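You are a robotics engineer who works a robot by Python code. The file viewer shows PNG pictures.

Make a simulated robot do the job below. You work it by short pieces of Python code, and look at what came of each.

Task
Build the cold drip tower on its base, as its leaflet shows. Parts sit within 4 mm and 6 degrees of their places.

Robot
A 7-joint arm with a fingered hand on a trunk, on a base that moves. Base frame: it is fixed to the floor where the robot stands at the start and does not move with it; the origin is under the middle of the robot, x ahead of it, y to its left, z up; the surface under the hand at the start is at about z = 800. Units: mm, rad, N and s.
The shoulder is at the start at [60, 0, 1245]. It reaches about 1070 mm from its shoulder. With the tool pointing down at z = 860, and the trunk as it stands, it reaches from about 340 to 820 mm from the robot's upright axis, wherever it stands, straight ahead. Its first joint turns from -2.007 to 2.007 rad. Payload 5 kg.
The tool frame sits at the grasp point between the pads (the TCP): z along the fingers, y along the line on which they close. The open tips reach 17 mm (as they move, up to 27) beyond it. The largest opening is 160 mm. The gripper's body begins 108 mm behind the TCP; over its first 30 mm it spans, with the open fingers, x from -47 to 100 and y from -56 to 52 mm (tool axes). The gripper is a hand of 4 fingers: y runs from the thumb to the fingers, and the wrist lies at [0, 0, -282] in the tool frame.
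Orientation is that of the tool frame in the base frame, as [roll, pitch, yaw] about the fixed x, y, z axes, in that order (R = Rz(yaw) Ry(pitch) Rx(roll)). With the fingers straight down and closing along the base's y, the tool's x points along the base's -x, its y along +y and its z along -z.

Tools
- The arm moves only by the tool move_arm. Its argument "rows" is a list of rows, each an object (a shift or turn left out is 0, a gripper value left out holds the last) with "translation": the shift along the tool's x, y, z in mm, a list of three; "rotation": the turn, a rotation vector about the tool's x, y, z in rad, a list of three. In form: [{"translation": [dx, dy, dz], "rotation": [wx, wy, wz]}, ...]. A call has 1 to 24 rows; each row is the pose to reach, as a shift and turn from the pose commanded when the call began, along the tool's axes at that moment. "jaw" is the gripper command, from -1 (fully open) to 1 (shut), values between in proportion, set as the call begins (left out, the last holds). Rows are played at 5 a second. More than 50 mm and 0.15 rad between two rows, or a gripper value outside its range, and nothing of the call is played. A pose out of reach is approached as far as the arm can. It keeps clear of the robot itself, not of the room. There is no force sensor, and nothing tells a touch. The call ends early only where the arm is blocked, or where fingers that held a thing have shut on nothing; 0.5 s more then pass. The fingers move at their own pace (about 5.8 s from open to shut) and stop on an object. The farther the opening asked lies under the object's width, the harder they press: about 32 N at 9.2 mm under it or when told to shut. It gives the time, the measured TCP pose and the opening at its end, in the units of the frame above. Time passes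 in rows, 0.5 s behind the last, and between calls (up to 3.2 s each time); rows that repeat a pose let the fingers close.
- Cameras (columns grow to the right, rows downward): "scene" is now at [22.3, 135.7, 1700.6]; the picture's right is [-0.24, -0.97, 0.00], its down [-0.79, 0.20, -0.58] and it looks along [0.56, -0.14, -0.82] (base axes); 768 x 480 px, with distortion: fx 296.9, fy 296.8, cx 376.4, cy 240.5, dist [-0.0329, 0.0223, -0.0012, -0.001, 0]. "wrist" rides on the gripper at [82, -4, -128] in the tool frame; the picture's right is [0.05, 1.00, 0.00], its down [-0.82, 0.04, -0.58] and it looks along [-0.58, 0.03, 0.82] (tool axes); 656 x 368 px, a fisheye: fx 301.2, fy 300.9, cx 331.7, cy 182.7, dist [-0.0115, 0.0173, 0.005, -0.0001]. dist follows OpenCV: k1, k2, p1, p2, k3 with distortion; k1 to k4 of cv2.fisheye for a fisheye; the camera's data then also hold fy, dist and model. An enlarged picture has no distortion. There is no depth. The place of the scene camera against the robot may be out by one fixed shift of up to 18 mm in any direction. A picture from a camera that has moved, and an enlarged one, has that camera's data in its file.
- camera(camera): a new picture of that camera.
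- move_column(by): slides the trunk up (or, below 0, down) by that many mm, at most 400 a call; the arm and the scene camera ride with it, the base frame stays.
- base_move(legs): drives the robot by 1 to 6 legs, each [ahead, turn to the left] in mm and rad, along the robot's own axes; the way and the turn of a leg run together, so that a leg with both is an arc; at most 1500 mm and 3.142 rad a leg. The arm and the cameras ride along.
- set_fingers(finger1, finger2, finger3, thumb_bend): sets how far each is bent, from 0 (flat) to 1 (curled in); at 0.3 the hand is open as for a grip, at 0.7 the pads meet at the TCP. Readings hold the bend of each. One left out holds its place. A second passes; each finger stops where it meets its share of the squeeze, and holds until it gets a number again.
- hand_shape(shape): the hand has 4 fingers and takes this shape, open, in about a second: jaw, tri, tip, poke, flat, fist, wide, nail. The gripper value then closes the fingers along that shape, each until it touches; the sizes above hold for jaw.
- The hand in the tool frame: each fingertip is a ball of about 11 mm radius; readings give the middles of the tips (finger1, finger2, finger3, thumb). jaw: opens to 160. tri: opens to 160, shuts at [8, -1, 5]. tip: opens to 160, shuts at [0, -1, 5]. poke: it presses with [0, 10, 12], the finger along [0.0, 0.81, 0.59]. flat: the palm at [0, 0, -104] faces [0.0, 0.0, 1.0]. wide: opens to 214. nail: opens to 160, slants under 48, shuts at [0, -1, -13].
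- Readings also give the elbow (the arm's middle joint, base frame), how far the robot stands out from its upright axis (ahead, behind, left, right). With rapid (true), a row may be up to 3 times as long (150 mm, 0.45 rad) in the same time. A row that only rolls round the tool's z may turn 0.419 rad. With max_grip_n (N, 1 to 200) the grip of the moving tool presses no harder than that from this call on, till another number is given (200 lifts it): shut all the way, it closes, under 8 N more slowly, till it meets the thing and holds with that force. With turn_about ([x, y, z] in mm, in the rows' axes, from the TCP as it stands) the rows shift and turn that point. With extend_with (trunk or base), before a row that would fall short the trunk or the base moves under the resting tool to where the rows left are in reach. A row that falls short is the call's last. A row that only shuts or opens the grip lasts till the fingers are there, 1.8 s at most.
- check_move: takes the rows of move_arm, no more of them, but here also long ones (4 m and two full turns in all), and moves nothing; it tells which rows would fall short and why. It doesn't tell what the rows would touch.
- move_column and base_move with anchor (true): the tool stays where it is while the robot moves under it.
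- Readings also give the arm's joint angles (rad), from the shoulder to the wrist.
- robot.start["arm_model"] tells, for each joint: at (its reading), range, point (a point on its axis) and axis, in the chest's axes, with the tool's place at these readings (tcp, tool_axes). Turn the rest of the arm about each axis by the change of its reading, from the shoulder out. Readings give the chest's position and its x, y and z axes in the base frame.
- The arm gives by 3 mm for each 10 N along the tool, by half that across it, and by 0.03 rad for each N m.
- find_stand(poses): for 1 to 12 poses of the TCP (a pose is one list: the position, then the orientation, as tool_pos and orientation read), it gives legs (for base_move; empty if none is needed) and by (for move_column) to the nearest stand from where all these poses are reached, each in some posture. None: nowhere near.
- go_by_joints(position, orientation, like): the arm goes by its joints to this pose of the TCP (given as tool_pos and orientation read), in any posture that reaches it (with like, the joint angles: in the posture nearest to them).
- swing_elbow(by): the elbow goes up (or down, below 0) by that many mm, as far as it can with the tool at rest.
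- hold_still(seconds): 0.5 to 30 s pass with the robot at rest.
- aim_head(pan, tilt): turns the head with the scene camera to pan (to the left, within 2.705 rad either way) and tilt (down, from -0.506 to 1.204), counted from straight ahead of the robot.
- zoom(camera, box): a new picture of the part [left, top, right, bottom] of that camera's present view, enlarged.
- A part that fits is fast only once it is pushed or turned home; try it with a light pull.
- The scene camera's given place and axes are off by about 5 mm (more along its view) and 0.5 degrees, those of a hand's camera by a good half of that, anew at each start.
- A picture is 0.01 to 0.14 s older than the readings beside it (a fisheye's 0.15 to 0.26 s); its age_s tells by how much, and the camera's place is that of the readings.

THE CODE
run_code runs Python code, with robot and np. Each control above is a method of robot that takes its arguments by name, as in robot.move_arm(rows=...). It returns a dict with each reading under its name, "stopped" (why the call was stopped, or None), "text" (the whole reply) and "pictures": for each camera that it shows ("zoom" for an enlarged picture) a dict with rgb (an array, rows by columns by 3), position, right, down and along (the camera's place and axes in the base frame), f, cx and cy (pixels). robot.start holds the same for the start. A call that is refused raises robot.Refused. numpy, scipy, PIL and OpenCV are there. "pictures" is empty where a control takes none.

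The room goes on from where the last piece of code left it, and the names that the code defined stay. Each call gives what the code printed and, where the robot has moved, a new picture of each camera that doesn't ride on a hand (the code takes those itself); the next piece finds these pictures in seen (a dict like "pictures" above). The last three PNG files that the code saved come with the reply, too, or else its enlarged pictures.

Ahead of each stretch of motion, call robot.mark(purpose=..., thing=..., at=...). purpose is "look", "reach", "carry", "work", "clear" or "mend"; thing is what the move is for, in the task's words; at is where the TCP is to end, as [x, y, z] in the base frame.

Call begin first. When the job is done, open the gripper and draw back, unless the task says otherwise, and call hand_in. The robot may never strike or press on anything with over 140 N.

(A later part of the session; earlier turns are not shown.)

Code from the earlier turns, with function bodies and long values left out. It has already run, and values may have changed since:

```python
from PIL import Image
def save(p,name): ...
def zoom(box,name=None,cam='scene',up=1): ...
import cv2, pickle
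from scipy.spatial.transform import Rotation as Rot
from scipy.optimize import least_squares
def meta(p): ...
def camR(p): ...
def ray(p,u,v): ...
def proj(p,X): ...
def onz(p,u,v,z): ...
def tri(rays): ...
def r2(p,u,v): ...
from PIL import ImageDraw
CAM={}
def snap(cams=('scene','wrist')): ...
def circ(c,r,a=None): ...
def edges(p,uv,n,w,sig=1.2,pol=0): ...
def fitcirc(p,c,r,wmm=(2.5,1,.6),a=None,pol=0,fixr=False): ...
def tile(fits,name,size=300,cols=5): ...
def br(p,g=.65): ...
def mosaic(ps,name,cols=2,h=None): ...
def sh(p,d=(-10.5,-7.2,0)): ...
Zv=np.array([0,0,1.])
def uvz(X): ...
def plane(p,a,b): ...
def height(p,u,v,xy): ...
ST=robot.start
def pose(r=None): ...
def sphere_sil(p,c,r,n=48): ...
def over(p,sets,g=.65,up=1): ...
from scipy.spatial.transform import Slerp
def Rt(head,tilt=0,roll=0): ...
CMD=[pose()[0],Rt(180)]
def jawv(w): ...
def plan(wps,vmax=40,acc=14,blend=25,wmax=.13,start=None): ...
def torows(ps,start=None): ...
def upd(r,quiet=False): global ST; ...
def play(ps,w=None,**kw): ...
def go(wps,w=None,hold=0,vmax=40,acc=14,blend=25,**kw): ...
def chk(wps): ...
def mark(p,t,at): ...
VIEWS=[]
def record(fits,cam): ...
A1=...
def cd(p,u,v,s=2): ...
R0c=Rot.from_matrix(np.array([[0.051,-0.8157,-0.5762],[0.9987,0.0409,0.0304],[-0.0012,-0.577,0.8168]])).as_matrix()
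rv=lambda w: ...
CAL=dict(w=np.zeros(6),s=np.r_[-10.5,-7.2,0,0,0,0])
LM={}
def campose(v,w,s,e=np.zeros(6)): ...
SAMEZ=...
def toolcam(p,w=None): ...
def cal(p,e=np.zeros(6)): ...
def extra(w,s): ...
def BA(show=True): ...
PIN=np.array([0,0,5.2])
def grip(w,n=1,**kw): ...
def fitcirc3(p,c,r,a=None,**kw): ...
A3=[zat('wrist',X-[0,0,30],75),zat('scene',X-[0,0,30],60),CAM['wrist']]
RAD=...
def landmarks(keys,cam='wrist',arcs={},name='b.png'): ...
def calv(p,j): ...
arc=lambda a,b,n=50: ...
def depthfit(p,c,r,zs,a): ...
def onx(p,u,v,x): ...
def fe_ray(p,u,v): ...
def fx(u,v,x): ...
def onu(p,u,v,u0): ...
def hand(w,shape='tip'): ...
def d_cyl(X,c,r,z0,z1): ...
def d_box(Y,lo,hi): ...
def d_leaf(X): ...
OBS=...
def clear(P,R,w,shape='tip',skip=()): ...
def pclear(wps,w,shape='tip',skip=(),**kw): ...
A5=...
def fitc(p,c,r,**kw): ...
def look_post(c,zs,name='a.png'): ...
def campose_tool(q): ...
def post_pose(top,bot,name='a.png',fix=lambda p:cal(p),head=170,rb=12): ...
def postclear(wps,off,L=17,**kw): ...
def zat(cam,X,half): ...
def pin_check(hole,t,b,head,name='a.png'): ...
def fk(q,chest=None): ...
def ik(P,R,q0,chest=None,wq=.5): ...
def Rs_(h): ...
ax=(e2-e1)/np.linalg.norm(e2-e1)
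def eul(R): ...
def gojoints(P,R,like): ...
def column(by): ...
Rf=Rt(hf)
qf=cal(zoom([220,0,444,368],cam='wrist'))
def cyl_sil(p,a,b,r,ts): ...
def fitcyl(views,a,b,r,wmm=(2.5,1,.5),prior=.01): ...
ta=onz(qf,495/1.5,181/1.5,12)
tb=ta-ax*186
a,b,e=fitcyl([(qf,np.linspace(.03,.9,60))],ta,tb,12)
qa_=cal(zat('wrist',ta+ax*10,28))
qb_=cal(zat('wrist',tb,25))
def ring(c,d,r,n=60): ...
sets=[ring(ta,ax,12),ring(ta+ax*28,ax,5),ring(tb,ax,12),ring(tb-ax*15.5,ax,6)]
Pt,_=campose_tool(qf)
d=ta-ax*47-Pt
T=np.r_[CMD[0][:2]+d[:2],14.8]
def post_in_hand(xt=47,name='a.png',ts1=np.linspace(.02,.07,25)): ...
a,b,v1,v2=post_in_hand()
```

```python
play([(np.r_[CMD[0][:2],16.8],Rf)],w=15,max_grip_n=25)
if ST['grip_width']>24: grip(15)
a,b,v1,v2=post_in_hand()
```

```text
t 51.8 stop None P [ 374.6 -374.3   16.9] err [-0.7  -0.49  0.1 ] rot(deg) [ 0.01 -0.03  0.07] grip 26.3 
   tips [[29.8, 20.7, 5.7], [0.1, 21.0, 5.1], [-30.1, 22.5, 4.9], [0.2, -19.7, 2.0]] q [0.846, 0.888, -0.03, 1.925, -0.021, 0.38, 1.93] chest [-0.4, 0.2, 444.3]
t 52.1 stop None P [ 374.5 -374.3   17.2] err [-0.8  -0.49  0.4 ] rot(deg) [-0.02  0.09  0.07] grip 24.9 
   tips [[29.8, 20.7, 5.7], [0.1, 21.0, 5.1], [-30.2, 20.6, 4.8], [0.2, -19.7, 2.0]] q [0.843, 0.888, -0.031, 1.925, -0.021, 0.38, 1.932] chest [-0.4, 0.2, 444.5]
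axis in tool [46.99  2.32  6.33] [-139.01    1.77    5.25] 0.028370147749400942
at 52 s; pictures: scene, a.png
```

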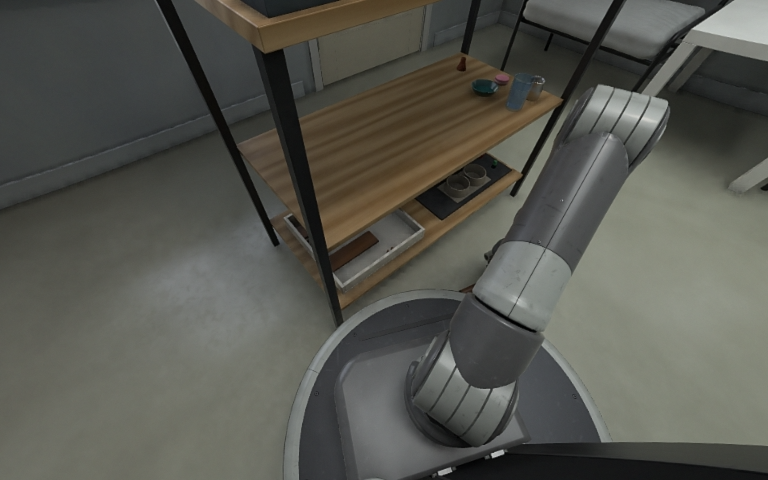

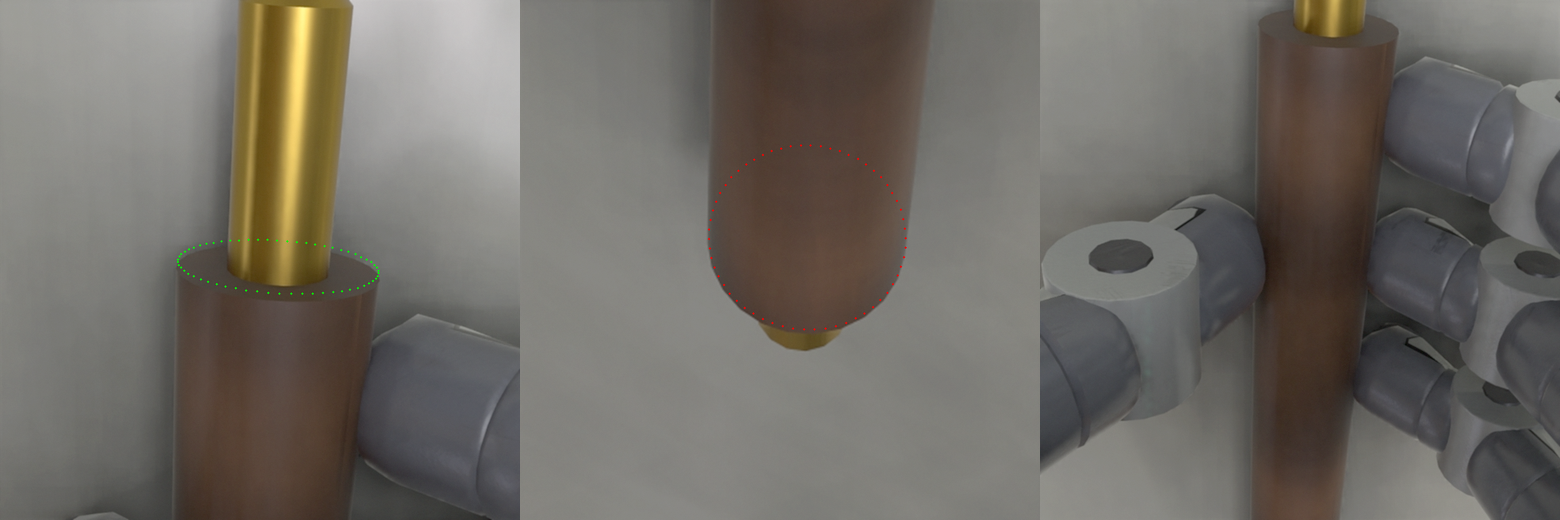

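```python
mark('mend','long post',np.r_[CMD[0][:2],260])
go([(np.r_[CMD[0][:2],260],Rf)],vmax=30,acc=7)
a,b,v1,v2=post_in_hand(46.5)
```

```text
t 55.2 stop None P [ 374.9 -373.8  260.4] err [-0.4   0.01  0.4 ] rot(deg) [ 0.01 -0.03  0.19] grip 24.0 
   tips [[29.8, 20.7, 5.7], [0.1, 21.0, 5.1], [-30.1, 20.3, 6.8], [0.2, -19.7, 2.0]] q [0.813, 0.382, -0.068, 1.967, -0.208, 0.923, 1.815] chest [-0.4, 0.2, 444.5]
axis in tool [46.49  1.78  3.91] [-139.5     1.4     4.94] 0.011678458401235048
at 55 s; pictures: scene, a.png
```

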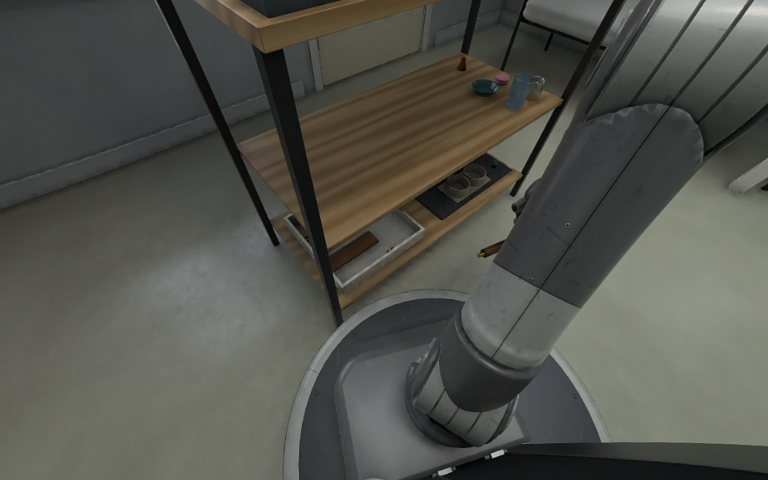

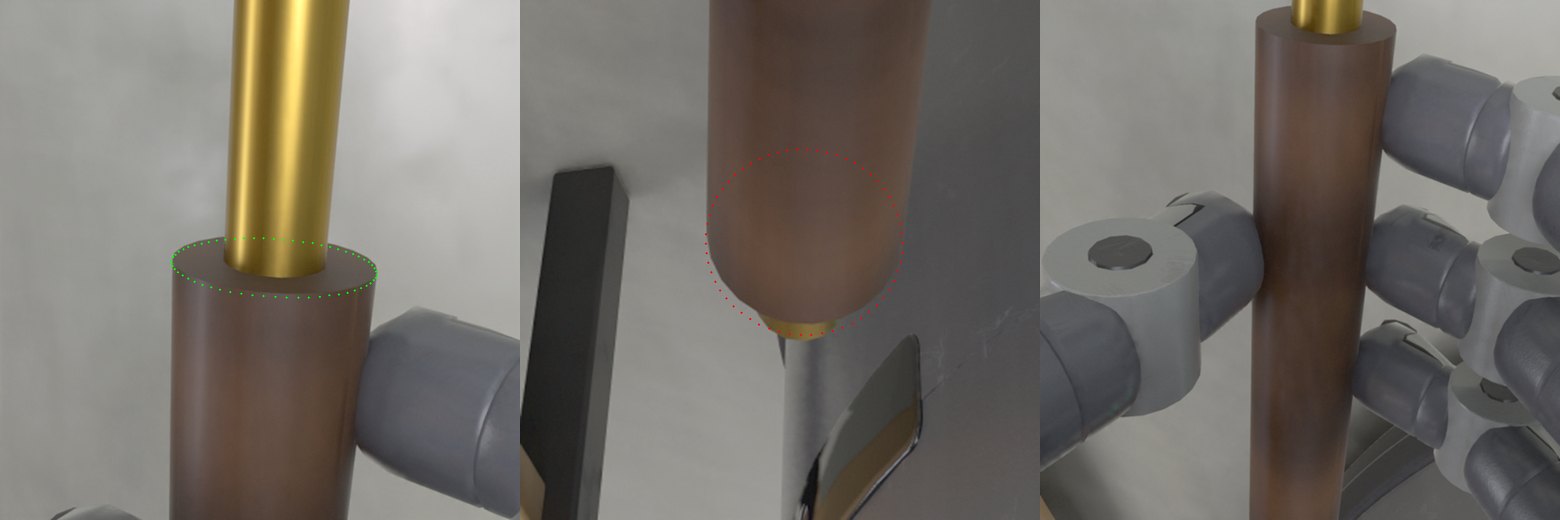

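```python
mark('mend','long post',LM['baseR']+[0,0,140])
column(400); column(400)
a,b,v1,v2=post_in_hand(46.5)
Rs1=Rs_(52); foot=np.array([-139,1.4,6.])
for dz in (45,70):
    Pt=LM['baseR']+[0,0,dz]-Rs1@foot
    qa,e=ik(Pt,Rs1,np.array([.78,1.0,-.08,1.95,-1,-2.05,2.38])); q0=np.array(ST['joint angles']); print(qa,e)
    for t in np.linspace(0,1,11):
        p,R,_,_=fk(q0+(qa-q0)*t); X=p+np.linspace([-155,1,6],[75,1,6],24)@R.T
        print(round(t,1),p,X[0],clear(p,R,24,'jaw'),min((round(float((f(X.copy())-12).min()),1),k) for k,f in OBS.items()))
```

```text
t 60.4 stop None P [ 376.4 -375.6  659.4] err [ 1.1  -1.79 -0.6 ] rot(deg) [ 0.01 -0.03  0.07] grip 24.7 
   tips [[29.8, 20.7, 5.7], [0.1, 21.0, 5.1], [-30.9, 20.9, 5.2], [-0.3, -21.3, 2.2]] q [0.824, 0.386, -0.056, 1.965, -0.211, 0.922, 1.822] chest [-0.6, -1.3, 845.2]
t 65.7 stop None P [ 374.4 -374.9 1059.6] err [-0.9  -1.09 -0.4 ] rot(deg) [ 0.01 -0.03  0.07] grip 24.1 
   tips [[30.2, 20.7, 5.2], [-0.2, 20.5, 5.3], [-30.1, 20.7, 4.8], [0.6, -20.8, 3.1]] q [0.822, 0.386, -0.058, 1.967, -0.211, 0.922, 1.822] chest [0.4, -0.7, 1244.2]
axis in tool [46.48  1.18  3.92] [-139.49    0.1     5.73] 0.00519869545049545
[ 0.78  1.02 -0.09  1.96 -1.03 -2.06  2.42] 3.395069862007052e-05
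0.0 [ 375.04 -374.39 1057.29] [ 346.71 -221.99 1051.61] (216.4, 'foam') (215.7, 'foam')
0.1 [ 393.28 -436.5  1033.  ] [ 342.17 -295.23  994.35] (186.5, 'foam') (158.9, 'foam')
0.2 [ 427.61 -482.41 1018.79] [ 355.84 -362.21  951.98] (167.5, 'foam') (116.6, 'foam')
0.3 [ 474.13 -505.9  1010.8 ] [ 387.47 -413.75  921.03] (155.9, 'foam') (85.6, 'foam')
0.4 [ 526.07 -503.2  1006.05] [ 432.87 -442.2   898.09] (148.2, 'foam') (62.7, 'foam')
0.5 [ 574.9  -473.66 1002.97] [ 484.59 -442.68  880.71] (142.8, 'foam') (45.3, 'foam')
0.6 [ 611.77 -420.15 1001.51] [ 533.24 -414.01  867.88] (139.5, 'foam') (32.5, 'foam')
0.7 [ 628.98 -348.91 1002.74] [ 569.07 -359.15  860.02] (99.5, 'valve') (24.6, 'foam')
0.8 [ 621.33 -268.82 1008.15] [ 583.81 -284.95  858.51] (70.9, 'valve') (23.1, 'foam')
0.9 [ 586.99 -190.3  1018.83] [ 572.07 -201.31  864.82] (52.0, 'valve') (-6.0, 'valve')
1.0 [ 527.84 -123.8  1034.61] [ 532.32 -119.69  879.61] (64.7, 'valve') (16.6, 'base')
[ 0.79  0.95 -0.09  2.   -1.03 -2.06  2.45] 6.755115191481309e-05
0.0 [ 375.04 -374.39 1057.29] [ 346.71 -221.99 1051.61] (216.4, 'foam') (215.7, 'foam')
0.1 [ 392.97 -436.18 1035.33] [ 342.37 -294.85  996.25] (188.7, 'foam') (160.8, 'foam')
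0.2 [ 427.13 -481.86 1023.92] [ 356.44 -361.51  956.24] (172.4, 'foam') (120.8, 'foam')
0.3 [ 473.56 -505.2  1019.12] [ 388.53 -412.72  928.12] (163.8, 'foam') (92.7, 'foam')
0.4 [ 525.48 -502.38 1017.8 ] [ 434.36 -440.82  908.4 ] (159.6, 'foam') (73.0, 'foam')
0.5 [ 574.35 -472.81 1018.18] [ 486.37 -440.97  894.46] (157.7, 'foam') (59.1, 'foam')
0.6 [ 611.3  -419.35 1019.95] [ 535.09 -412.08  885.04] (154.3, 'valve') (49.6, 'foam')
0.7 [ 628.63 -348.25 1023.92] [ 570.77 -357.2   880.27] (116.3, 'valve') (44.9, 'foam')
0.8 [ 621.11 -268.36 1031.38] [ 585.11 -283.29  881.24] (93.1, 'valve') (45.8, 'foam')
0.9 [ 586.9  -190.08 1043.32] [ 572.78 -200.29  889.18] (74.9, 'valve') (-4.9, 'valve')
1.0 [ 527.84 -123.8  1059.61] [ 532.32 -119.69  904.61] (88.4, 'valve') (29.9, 'carafe')
at 66 s; pictures: scene, a.png
```

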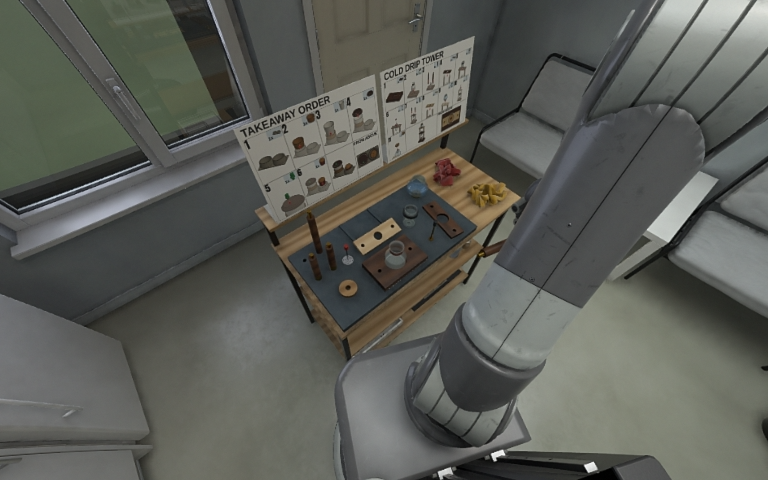

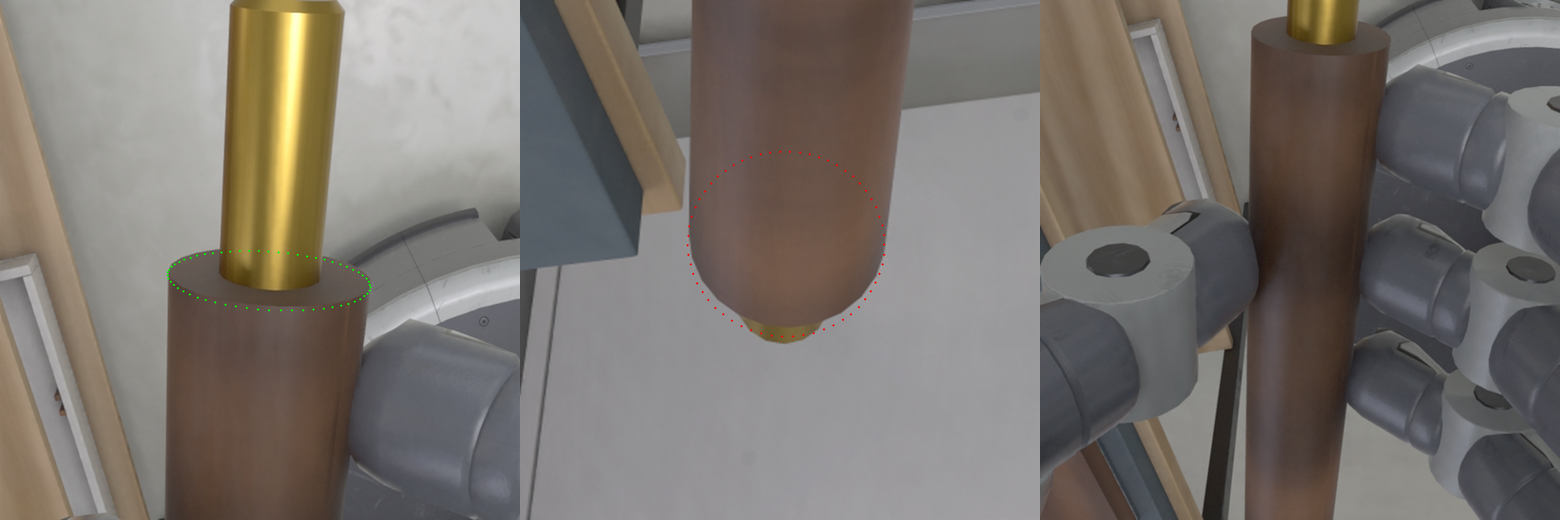

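```python
def simq(ps,q=None,chest=None):
    q=np.array(ST['joint angles'] if q is None else q); out=[]
    for p,R in ps:
        q,e=ik(p,R,q,chest,wq=2); out.append(np.r_[q,e])
    return np.array(out)
def heldclear(ps,pts,r,skip=()):
    return min(min((round(float((f(p+pts@R.T)-r).min()),1),k) for k,f in OBS.items() if k not in skip) for p,R in ps)
PP=np.linspace([-149,1,6],[70,1,6],24)
Pt=LM['baseR']+[0,0,26]-Rs1@foot
Rm=Slerp([0,1],Rot.from_matrix([Rf,Rs1]))(.7).as_matrix()
wps=[([470,-230,1085],Rm),(Pt+[-3,-5,45],Rs1),(Pt,Rs1)]
ps=plan(wps,36,9,30); print(len(ps),heldclear(ps[:-3],PP,12),pclear(wps,24,'jaw')); print(simq(ps))
print(robot.check_move(rows=torows(ps[::2][:24]))['text'])
```

```text
25 (33.5, 'carafe') (47.5, 'valve')
[[ 0.83  0.37 -0.05  1.98 -0.2   0.91  1.81  0.  ]
 [ 0.85  0.35 -0.03  2.01 -0.16  0.86  1.77  0.  ]
 [ 0.88  0.32  0.    2.06 -0.09  0.79  1.69  0.  ]
 [ 0.95  0.28  0.06  2.12  0.03  0.7   1.54  0.01]
 [ 1.04  0.25  0.14  2.19  0.2   0.61  1.34  0.01]
 [ 1.16  0.24  0.24  2.24  0.4   0.55  1.07  0.02]
 [ 1.28  0.23  0.34  2.29  0.63  0.53  0.76  0.02]
 [ 1.39  0.24  0.42  2.33  0.84  0.54  0.43  0.02]
 [ 1.48  0.27  0.48  2.36  1.01  0.58  0.12  0.02]
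 [ 1.54  0.3   0.53  2.38  1.12  0.65 -0.14  0.01]
 [ 1.6   0.35  0.56  2.39  1.17  0.72 -0.36  0.01]
 [ 1.64  0.41  0.59  2.39  1.18  0.79 -0.55  0.01]
 [ 1.68  0.48  0.62  2.38  1.16  0.86 -0.7   0.  ]
 [ 1.71  0.56  0.64  2.36  1.11  0.91 -0.83  0.  ]
 [ 1.73  0.64  0.67  2.33  1.05  0.96 -0.93  0.  ]
 [ 1.74  0.73  0.69  2.29  0.97  1.   -1.03  0.  ]
 [ 1.73  0.82  0.7   2.26  0.91  1.03 -1.11  0.  ]
 [ 1.71  0.91  0.72  2.22  0.83  1.06 -1.19  0.  ]
 [ 1.68  1.    0.73  2.17  0.75  1.09 -1.26  0.  ]
 [ 1.65  1.08  0.75  2.11  0.67  1.13 -1.31  0.  ]
 [ 1.61  1.15  0.76  2.05  0.58  1.17 -1.37  0.  ]
 [ 1.57  1.22  0.77  1.99  0.51  1.2  -1.41  0.  ]
 [ 1.55  1.26  0.75  1.96  0.49  1.2  -1.43  0.  ]
 [ 1.54  1.3   0.74  1.94  0.48  1.19 -1.44  0.  ]
 [ 1.53  1.31  0.73  1.93  0.48  1.19 -1.44  0.  ]]
every row is in reach
fingertips at the last pose, as now bent (base frame): [[547.0, -132.0, 1046.0], [547.0, -132.0, 1016.0], [547.0, -132.0, 986.0], [513.0, -109.0, 1016.0]]
at 66 s; pictures: scene
```

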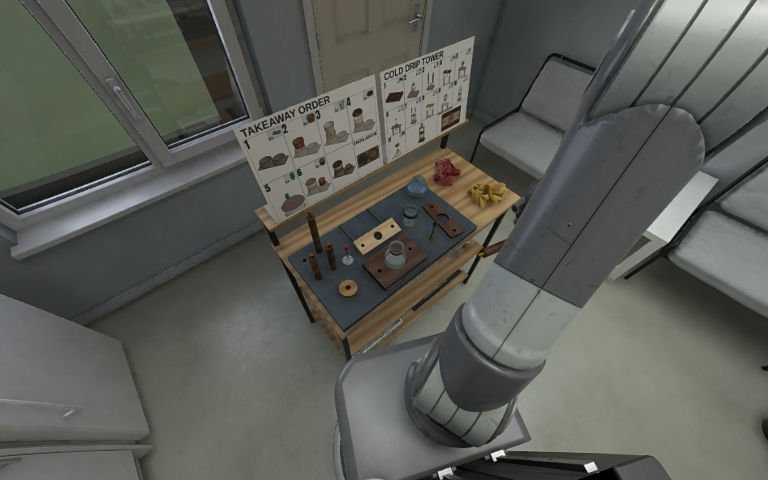

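```python
ps=plan(wps,38,10,30,wmax=.135); print(len(ps))
mark('mend','long post',Pt-[0,0,26])
play(ps)
snap(); hole=LM['baseR']
sA=zat('scene',hole+[0,0,15],20); wA=zat('wrist',hole+[0,0,15],25)
upd(robot.hold_still(seconds=.5)); snap()
sB=zat('scene',hole+[0,0,15],20); wB=zat('wrist',hole+[0,0,15],25)
for p in (sA,sB,wA,wB): print(p['f'],p['cx'],p['cy'],p['position'])
mosaic([sA,sB,wA,wB],'a.png'); mosaic([CAM['wrist']],'b.png',cols=1,h=736)
```

```text
24
t 70.8 stop None P [ 527.8 -122.4 1014.8] err [-0.04  1.4  -0.81] rot(deg) [ 0.03  0.04 -0.17] grip 24.0 
   tips [[30.2, 20.7, 5.2], [-0.2, 20.5, 5.3], [-30.1, 20.7, 4.8], [0.6, -20.8, 3.1]] q [1.506, 1.292, 0.7, 1.93, 0.503, 1.222, -1.48] chest [-0.8, 0.1, 1245.6]
t 71.3 stop None P [ 527.9 -122.6 1015.3] err [ 0.06  1.2  -0.31] rot(deg) [-0.   0.1  0. ] grip 24.0 
   tips [[30.2, 20.7, 5.2], [-0.2, 20.5, 5.3], [-30.1, 20.7, 4.8], [0.6, -20.8, 3.1]] q [1.506, 1.288, 0.7, 1.934, 0.504, 1.22, -1.48] chest [-0.8, 0.1, 1245.6]
2364.6 91.0 179.7 [  22.3  135.5 1701.1]
2364.6 91.0 179.7 [  22.3  135.5 1701.1]
2447.2 397.8 -783.5 [ 444.6 -224.2 1096.9]
2447.2 407.1 -803.8 [ 445.9 -224.  1098.4]
at 71 s; pictures: scene, a.png, b.png
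```

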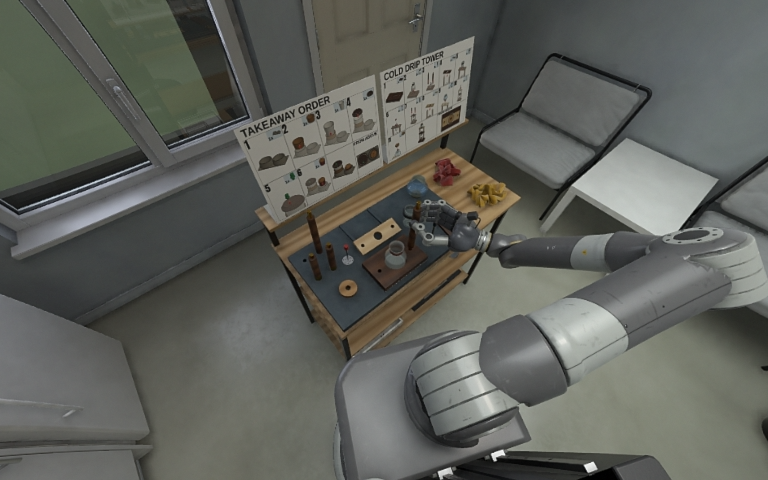

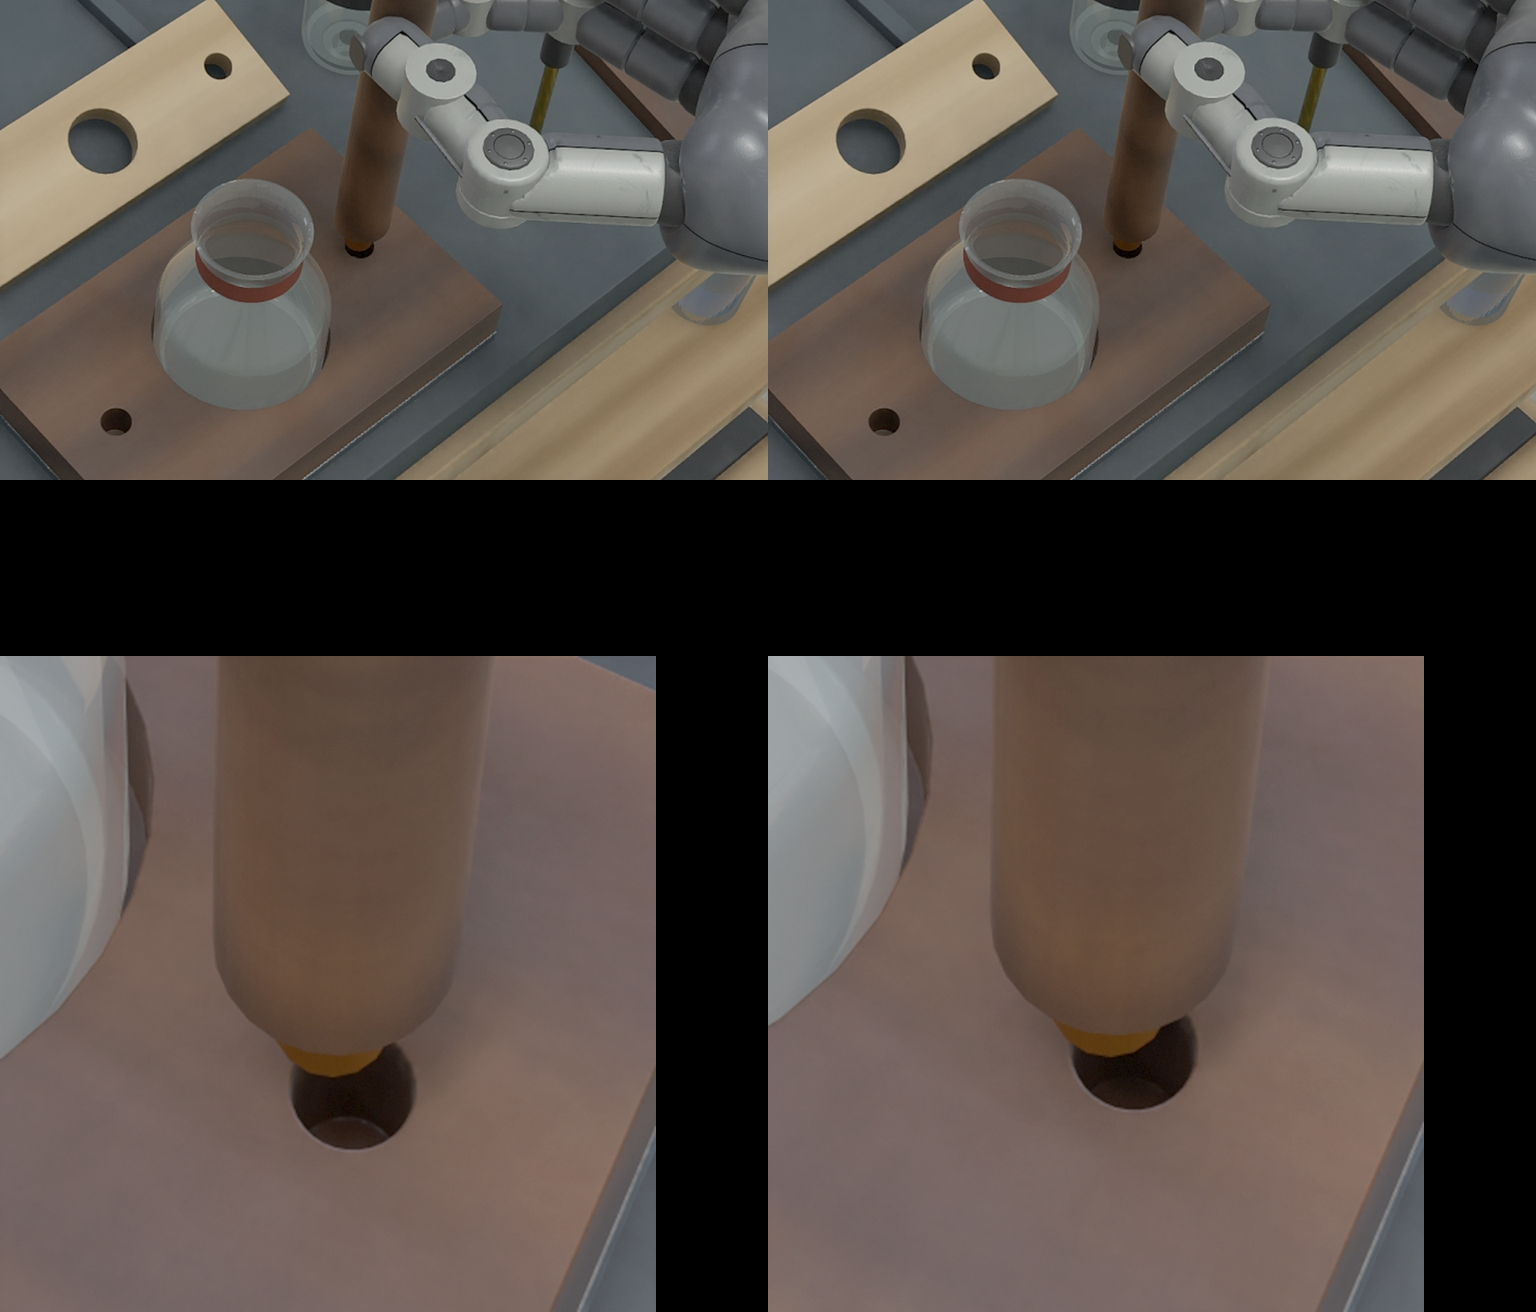

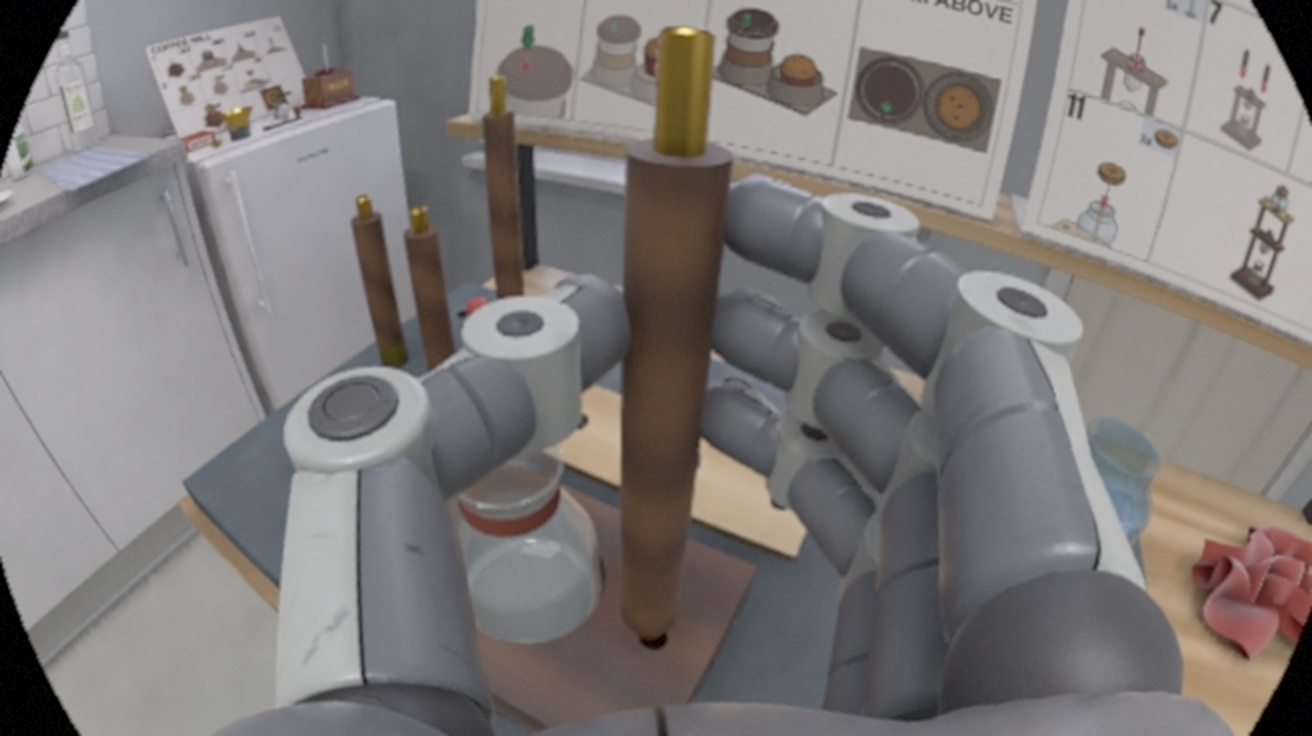

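```python
q=calv(A3[0],3)
for k in ('baseR','baseL'): print('same piece view3',k,fitcirc(q,LM[k],6.45,wmm=(3,1.5,.7))['c']-LM[k])
q=calv(A5[0],4); print('same piece view4',fitcirc(q,LM['long1s'],12,a=arc(30,200))['c']-LM['long1s'],fitcirc(q,LM['long2s'],12)['c']-LM['long2s'])
print([ (p['age_s']) for p in (A3[0],A5[0],A1[0],qf,qa_,wA,wB)])
wC=zat('wrist',hole+[0,0,15],25)
for p in (wA,wB,wC):
    q=cal(p); f=fitcirc(q,onz(q,*{id(wA):(353,1093-656),id(wB):(1134-768,1054-656),id(wC):(1134-768,1054-656)}[id(p)],hole[2]),6.45,a=arc(140,330),wmm=(1.5,.8,.4)); print(f['c']-hole,f['r'],f['d']/f['d'][2]*1000)
```

```text
same piece view3 baseR [-0.05 -0.06  0.  ]
same piece view3 baseL [ 0.03 -0.15  0.  ]
same piece view4 [0.05 0.01 0.  ] [ 0.03 -0.01  0.  ]
[0.233, 0.217, 0.225, 0.223, 0.223, 0.216, 0.226]
[-0.62 -2.53  0.  ] 6.367768258199199 [ -18.52  496.1  1000.  ]
[ 1.71 -0.77  0.  ] 6.47402705963026 [ -17.01  488.03 1000.  ]
[ 1.71 -0.77  0.  ] 6.473859562051131 [ -17.03  488.03 1000.  ]
at 71 s; pictures: 230_zoom.png
```

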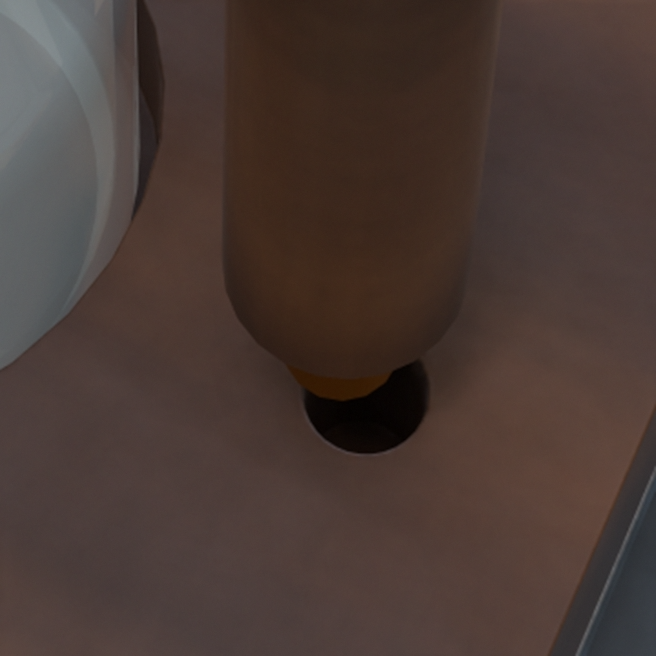

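```python
_plan=plan
def plan(wps,vmax=40,acc=14,blend=25,wmax=.13,start=None):
    ps=_plan(wps,vmax,acc,blend,wmax,start); a=ps[-2] if len(ps)>1 else (start or CMD); b=ps[-1]
    return ps[:-1]+[(a[0]*.04+b[0]*.96,b[1]),b]
def BA(show=False):
    names=[k for k in dict.fromkeys(k for v in VIEWS for k in v['obs']) if sum(k in v['obs'] for v in VIEWS)>1]; ix={k:i for i,k in enumerate(names)}
    base=[campose(v,np.zeros(6),np.zeros(6)) for v in VIEWS]; X0=[]
    for k in names:
        rs=[]
        for v in VIEWS:
            if k in v['obs']: o,R=campose(v,CAL['w'],CAL['s']); d=R@v['obs'][k][0]; rs.append((o,d/np.linalg.norm(d)))
        X0.append(LM[k] if k in LM else tri(rs)[0])
    nv=len(VIEWS); ob=[]
    for v in VIEWS:
        ks=[k for k in v['obs'] if k in ix]; D=np.array([v['obs'][k][0] for k in ks]).reshape(-1,3); D/=np.linalg.norm(D,axis=1)[:,None]
        sg=np.array([(.0004 if v['obs'][k][1] else .0015)*(.5 if v['cam']=='scene' else 1) for k in ks]); ob.append((ks,[ix[k] for k in ks],D,sg))
    def res(x,det=False):
        w,s=x[:6],x[6:12]; E=x[12:12+6*nv].reshape(-1,6); X=x[12+6*nv:].reshape(-1,3); out=[w[:3]/2.,w[3:]/.004,s[:3]/12,s[3:]/.007]+extra(w,s)
        Rw,Rs=rv(w[3:]),rv(s[3:]); RE=Rot.from_rotvec(E[:,3:]).as_matrix()
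        for j,(v,e,(ks,ii,D,sg),(o,R)) in enumerate(zip(VIEWS,E,ob,base)):
            if v['cam']=='scene': o=o+s[:3]+e[:3]; R=RE[j]@R@Rs; out+=[e[:3]/(.05 if j==0 else .3),e[3:]/(.00005 if j==0 else .0004)]
            else:
                o=o+R@R0c.T@w[:3]+e[:3]; R=RE[j]@R@Rw; l=v.get('lag',np.zeros(3)); out+=[(e[:3]-l*(e[:3]@l)*.88)/.45,e[3:]/.001]
            c=(X[ii]-o)@R; L=np.linalg.norm(c,axis=1); r=(c/L[:,None]-D)
            if det: print(j,v['cam'],e[:3],np.degrees(e[3:]),{k:round(float(a),1) for k,a in zip(ks,np.linalg.norm(r,axis=1)*L) if a>.35})
            r=r/sg[:,None]; n=np.linalg.norm(r,axis=1)[:,None]; out.append((r/np.sqrt(np.sqrt(1+(n/1.5)**2))).ravel())
        out.append(np.array([(X[ix[a],2]-X[ix[b],2])/.1 for a,b in SAMEZ if a in ix and b in ix]))
        return np.concatenate(out)
    x0=np.r_[CAL['w'],CAL['s'],np.ravel([v.get('e',np.zeros(6)) for v in VIEWS]),np.ravel(X0)]; sc=np.r_[np.tile([1,1,1,.002,.002,.002],2+nv),np.ones(3*len(names))]
    f=least_squares(res,x0,x_scale=sc,max_nfev=40); x=f.x; sd=np.sqrt(np.diag(np.linalg.inv(f.jac.T@f.jac)))
    CAL['w'],CAL['s']=x[:6],x[6:12]; LM.update({k:x[12+6*nv:].reshape(-1,3)[i].copy() for k,i in ix.items()})
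    for j,v in enumerate(VIEWS): v['e']=x[12+6*j:18+6*j]
    print('wrist',x[:3],np.degrees(x[3:6]),'sd',sd[:3],np.degrees(sd[3:6])); print('scene',x[6:9],np.degrees(x[9:12]),'sd',sd[6:9]); res(x,True)
    if show:
        for k in names: print(' ',k,LM[k],uvz(LM[k])[:2])
for j in (2,3,5): VIEWS[j]['lag']=Zv.copy()
VIEWS[2]['lag']=-Rt(205,18)[:,2]; VIEWS[4]['lag']=-np.array([.26,.965,0])
RAD['long1s']=12
Fw=landmarks(['baseR','long1s'],arcs={'baseR':(140,330)},name='b.png')
qq=cal(zat('wrist',[615,-120,843],30)); mosaic([over(qq,[[LM['l nR'],LM['base c far R']]])],'c.png')
BA(True)
```

```text
baseR [ 1.64 -0.82  0.  ] 6.4 0.016
long1s [2.68 5.92 0.  ] 12.21 0.076
wrist [-0.39  0.05  0.91] [-0.25 -0.11  0.12] sd [0.46 0.28 0.57] [0.08 0.06 0.08]
scene [-7.45  4.32 -6.52] [ 0.29  0.58 -0.04] sd [2.18 1.57 1.76]
0 scene [ 0. -0.  0.] [-0. -0. -0.] {'l nR': 0.4, 'd fR': 0.8, 'b fL': 0.7, 'leaf1': 0.6, 'basket top': 0.7, 'base c near R': 0.7, 'base c near L': 0.9}
1 wrist [ 0.36 -0.41 -0.03] [-0.04 -0.03 -0.03] {'base c near L': 0.8}
2 wrist [-0.47  0.08  2.07] [0.04 0.   0.  ] {}
3 wrist [ 0.42 -0.11  0.68] [-0.03 -0.04 -0.01] {}
4 wrist [-0.6  -1.06 -0.28] [-0.09 -0.    0.08] {}
5 wrist [-0.33 -0.23  1.38] [ 0.05  0.05 -0.05] {}
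6 wrist [-0.38  0.52  0.03] [ 0.04  0.04 -0.01] {}
  baseR [ 533.41 -120.39  851.4 ] [ 431.09 -336.42]
  baseL [475.42   3.2  851.43] [ 431.36 -199.9 ]
  dark near [ 580.89 -309.01  834.5 ] [ 393.57 -527.28]
  dark far [ 712.06 -269.51  834.5 ] [ 529.07 -547.5 ]
  valve foot [ 572.73 -215.3   825.78] [ 426.17 -439.04]
  lid [445.49 113.84 842.12] [451.49 -87.07]
  filter foot [556.08  93.74 827.19] [ 542.93 -152.42]
  baseC [504.47 -58.64 851.39] [ 431.25 -268.23]
  dark C [ 646.33 -289.21  834.5 ] [ 461.21 -537.28]
  band hi [700.68  -0.77 911.44] [ 633.41 -299.58]
  l nR [ 630.64 -121.04  836.38] [ 518.75 -378.49]
  l fR [681.72 -97.64 852.68] [ 574.93 -379.11]
  l nL [557.44  39.16 835.83] [ 520.88 -202.36]
  l fL [608.16  62.38 853.77] [ 576.66 -203.  ]
  l hR [647.84 -91.53 844.1 ] [ 546.9  -359.13]
  l hL [591.15  32.58 844.64] [ 548.56 -222.7 ]
  d fR [ 737.38 -291.29  836.67] [ 542.67 -578.  ]
  b fL [517.67  53.35 851.4 ] [ 490.96 -172.57]
  leaf1 [810.63 -97.54 989.17] [ 691.57 -434.01]
  leaf2 [ 816.99 -115.89  990.96] [ 689.49 -453.32]
  leaf3 [ 810.04  -81.95 1029.59] [ 697.69 -419.66]
  valve top [ 572.65 -215.47  925.75] [ 426.02 -439.16]
  basket top [ 662.08 -161.33  901.31] [ 530.01 -428.34]
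  base c near R [ 490.46 -170.4   851.39] [ 370.92 -363.34]
  base c near L [410.     2.52 851.4 ] [ 371.91 -172.61]
  base c far R [ 599.09 -118.88  851.4 ] [ 491.14 -363.07]
  long2s [ 591.96  236.94 1009.96] [636.47 -38.21]
  long1s [ 617.44  182.53 1009.95] [636.31 -98.29]
at 71 s; pictures: b.png, c.png
```

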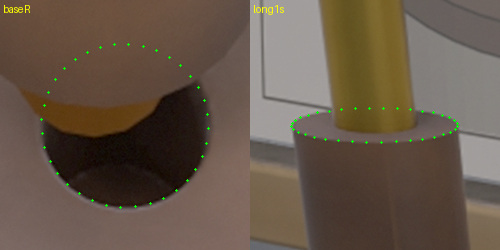

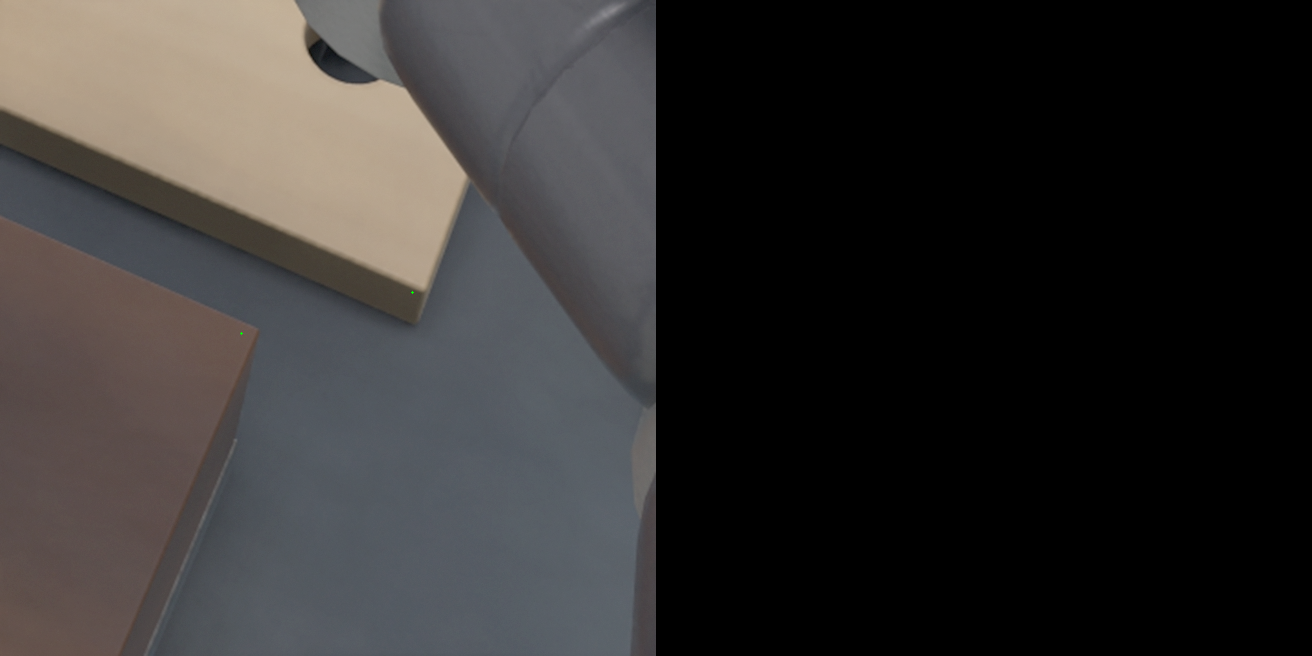

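```python
def fit_rings(items,c,wmm=(1.5,.8,.4),zprior=.02):
    # items: (picture, dz, r, angles)
    c0=np.array(c,float); c=c0.copy()
    for w in wmm:
        data=[]
        for p,dz,r,a in items:
            cc=c+[0,0,dz]; uv=proj(p,circ(cc,r,a)); t=proj(p,circ(cc,r,a+.01))-uv; sc=np.linalg.norm(t,axis=1).max()/(.01*r)
            n=np.c_[t[:,1],-t[:,0]]; n/=np.linalg.norm(n,axis=1)[:,None]
            E,g,ok=edges(p,uv,n,max(w*sc,2)); ok&=g>.3*np.median(g); D=np.array([ray(p,*e)[1] for e in E[ok]]).reshape(-1,3); data.append((p['position'],D,dz,r))
        def res(x):
            out=[(x-c0)*[.02,.02,zprior]]
            for o,D,dz,r in data:
                Q=o+D*((x[2]+dz-o[2])/D[:,2])[:,None]; out.append((np.hypot(Q[:,0]-x[0],Q[:,1]-x[1])-r)*np.sqrt(np.abs(D[:,2])))
            return np.concatenate(out)
        f=least_squares(res,c,loss='cauchy',f_scale=max(.1,w/6)); c=f.x
    return c,np.median(np.abs(f.fun))
def near(p,c,half=80,n=50):
    d=p['position']-c; h=np.degrees(np.arctan2(d[1],d[0])); return arc(h-half,h+half,n)
def crop(p,X,half,sets,size=480):
    uv=proj(p,X)[0]; h=half*p['f']/((np.array(X)-p['position'])@p['along']); s=size/(2*h); M=np.array([[s,0,size/2-uv[0]*s],[0,s,size/2-uv[1]*s]])
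    im=Image.fromarray(cv2.warpAffine(br(p,.55),M,(size,size),flags=cv2.INTER_CUBIC)); D=ImageDraw.Draw(im); cols=['lime','red','cyan','yellow','magenta','orange']
    for i,S in enumerate(sets):
        for e in proj(p,S): q=M@[*e,1]; D.ellipse([q[0]-1,q[1]-1,q[0]+1,q[1]+1],fill=cols[i%6])
    return im
def scene_shift(keys):
    ds=[fitcirc(cal(zat('scene',LM[k],20)),LM[k],RAD[k],wmm=(1.5,.8,.5))['c']-LM[k] for k in keys]; return -np.mean(ds,0),ds
a36=arc(0,350,36)
def foot_check(hole,b,anch=('baseL','lid'),hole_seen=True,zprior=.02):
    snap(); ds,dd=scene_shift(anch); s=sh(cal(zat('scene',hole+[0,0,15],20)),ds); w=cal(zat('wrist',hole+[0,0,15],25))
    if hole_seen:
        dw=hole-fitcirc(w,hole,6.4,a=near(w,hole,85),wmm=(1.6,.6,.3),fixr=True,pol=1)['c']; w=sh(w,dw); print('anchors',dd,dw)
    c,e=fit_rings([(w,0,11.92,near(w,b,85)),(s,0,11.92,near(s,b,85))],b,wmm=(3,1.5,.8,.4),zprior=zprior); print('foot-hole',c-hole,round(e,3))
    sets=[circ(c,11.92,a36),circ(hole,6.4,a36),circ(c-[0,0,15.4],5.9,a36)]
    mosaic([crop(p,hole+[0,0,15],22,sets,600) for p in (w,s)],'a.png'); return c,w,s
hole=LM['baseR']
b1,w,s=foot_check(hole,hole+[-2,1,25])
P,R=pose(); top=P+R@np.array([46.5,1,4])
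wt=sh(cal(zat('wrist',top,25)),w['position']-cal(wC)['position']); st=sh(cal(zat('scene',top,20)),s['position']-cal(sB)['position'])
t1,e=fit_rings([(wt,0,11.95,near(wt,top,150)),(st,0,11.95,near(st,top,150))],top,wmm=(3,1.5,.8,.4)); print(t1-b1,e)
mosaic([crop(p,t1,22,[circ(t1,11.95,a36)]) for p in (wt,st)],'b.png')
```

```text
anchors [array([ 0.01, -0.18,  0.  ]), array([ 0.06, -0.07,  0.  ])] [-0.6   0.74  0.  ]
foot-hole [-2.29  1.65 24.12] 0.084
[ -1.74  -0.76 186.98] 0.045954145735096125
at 71 s; pictures: a.png, b.png
```

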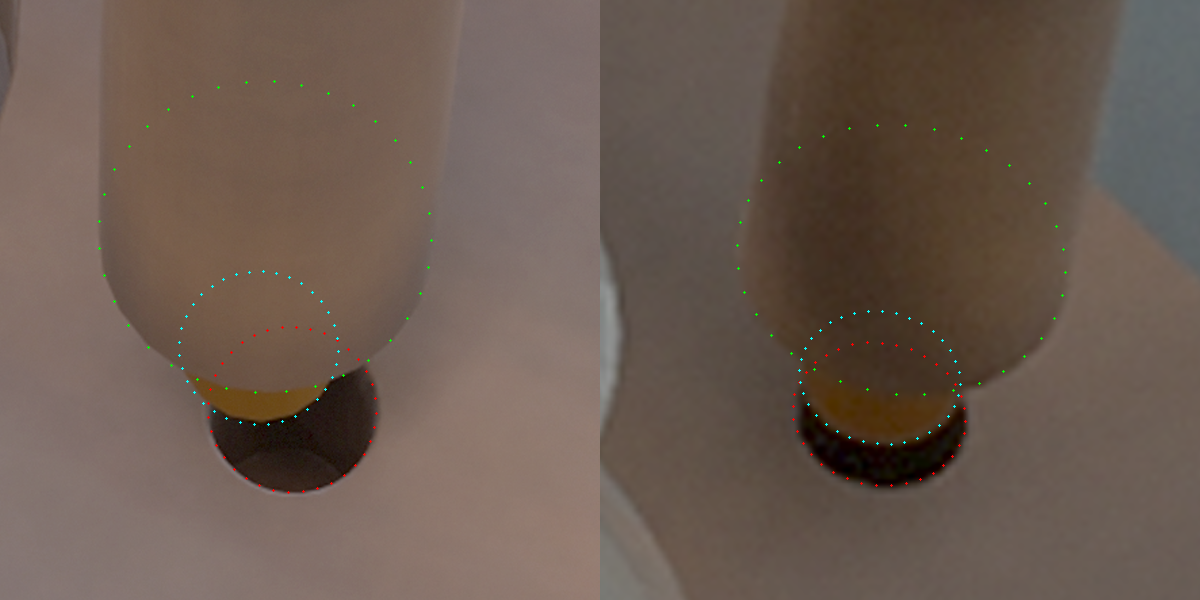

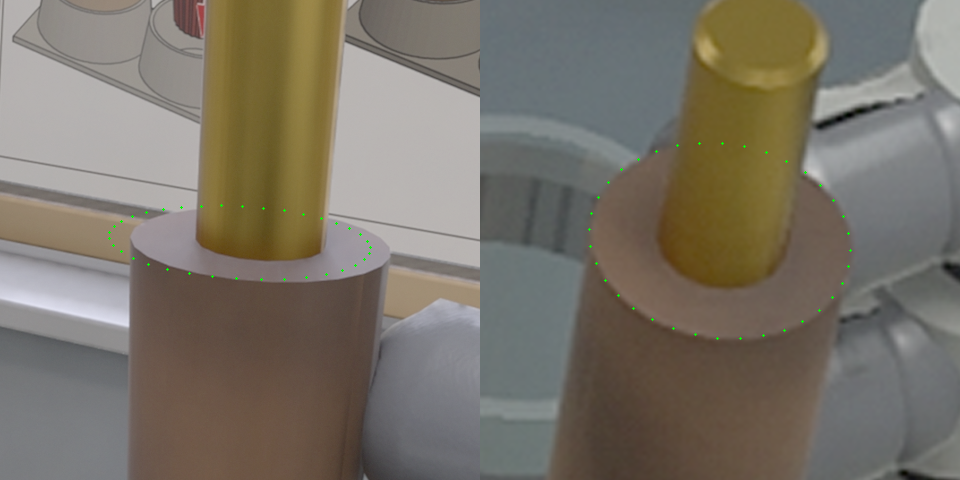

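```python
def nudge(d,fr=((.7,.15),(1,.5),(1,.9),(1,1),(1,1)),R=None):
    d=np.array(d,float); C=CMD[0].copy(); R=CMD[1] if R is None else R
    return play([(C+d*[a,a,b],R) for a,b in fr])
d=np.r_[(hole-b1)[:2],-6]; nudge(d)
b1,w,s=foot_check(hole,b1+d)
```

```text
t 72.5 stop None P [ 530.8 -126.6 1008.8] err [ 0.67 -1.14 -0.81] rot(deg) [ 0.01  0.16 -0.11] grip 24.0 
   tips [[30.2, 20.7, 5.2], [-0.2, 20.5, 5.3], [-30.1, 20.7, 4.8], [0.6, -20.8, 3.1]] q [1.497, 1.304, 0.695, 1.913, 0.499, 1.223, -1.48] chest [-0.8, 0.1, 1245.6]
anchors [array([ 0.01, -0.23,  0.  ]), array([ 0.06, -0.12,  0.  ])] [0.21 1.84 0.  ]
foot-hole [-1.32 -1.76 17.71] 0.102
at 73 s; pictures: scene, a.png
```

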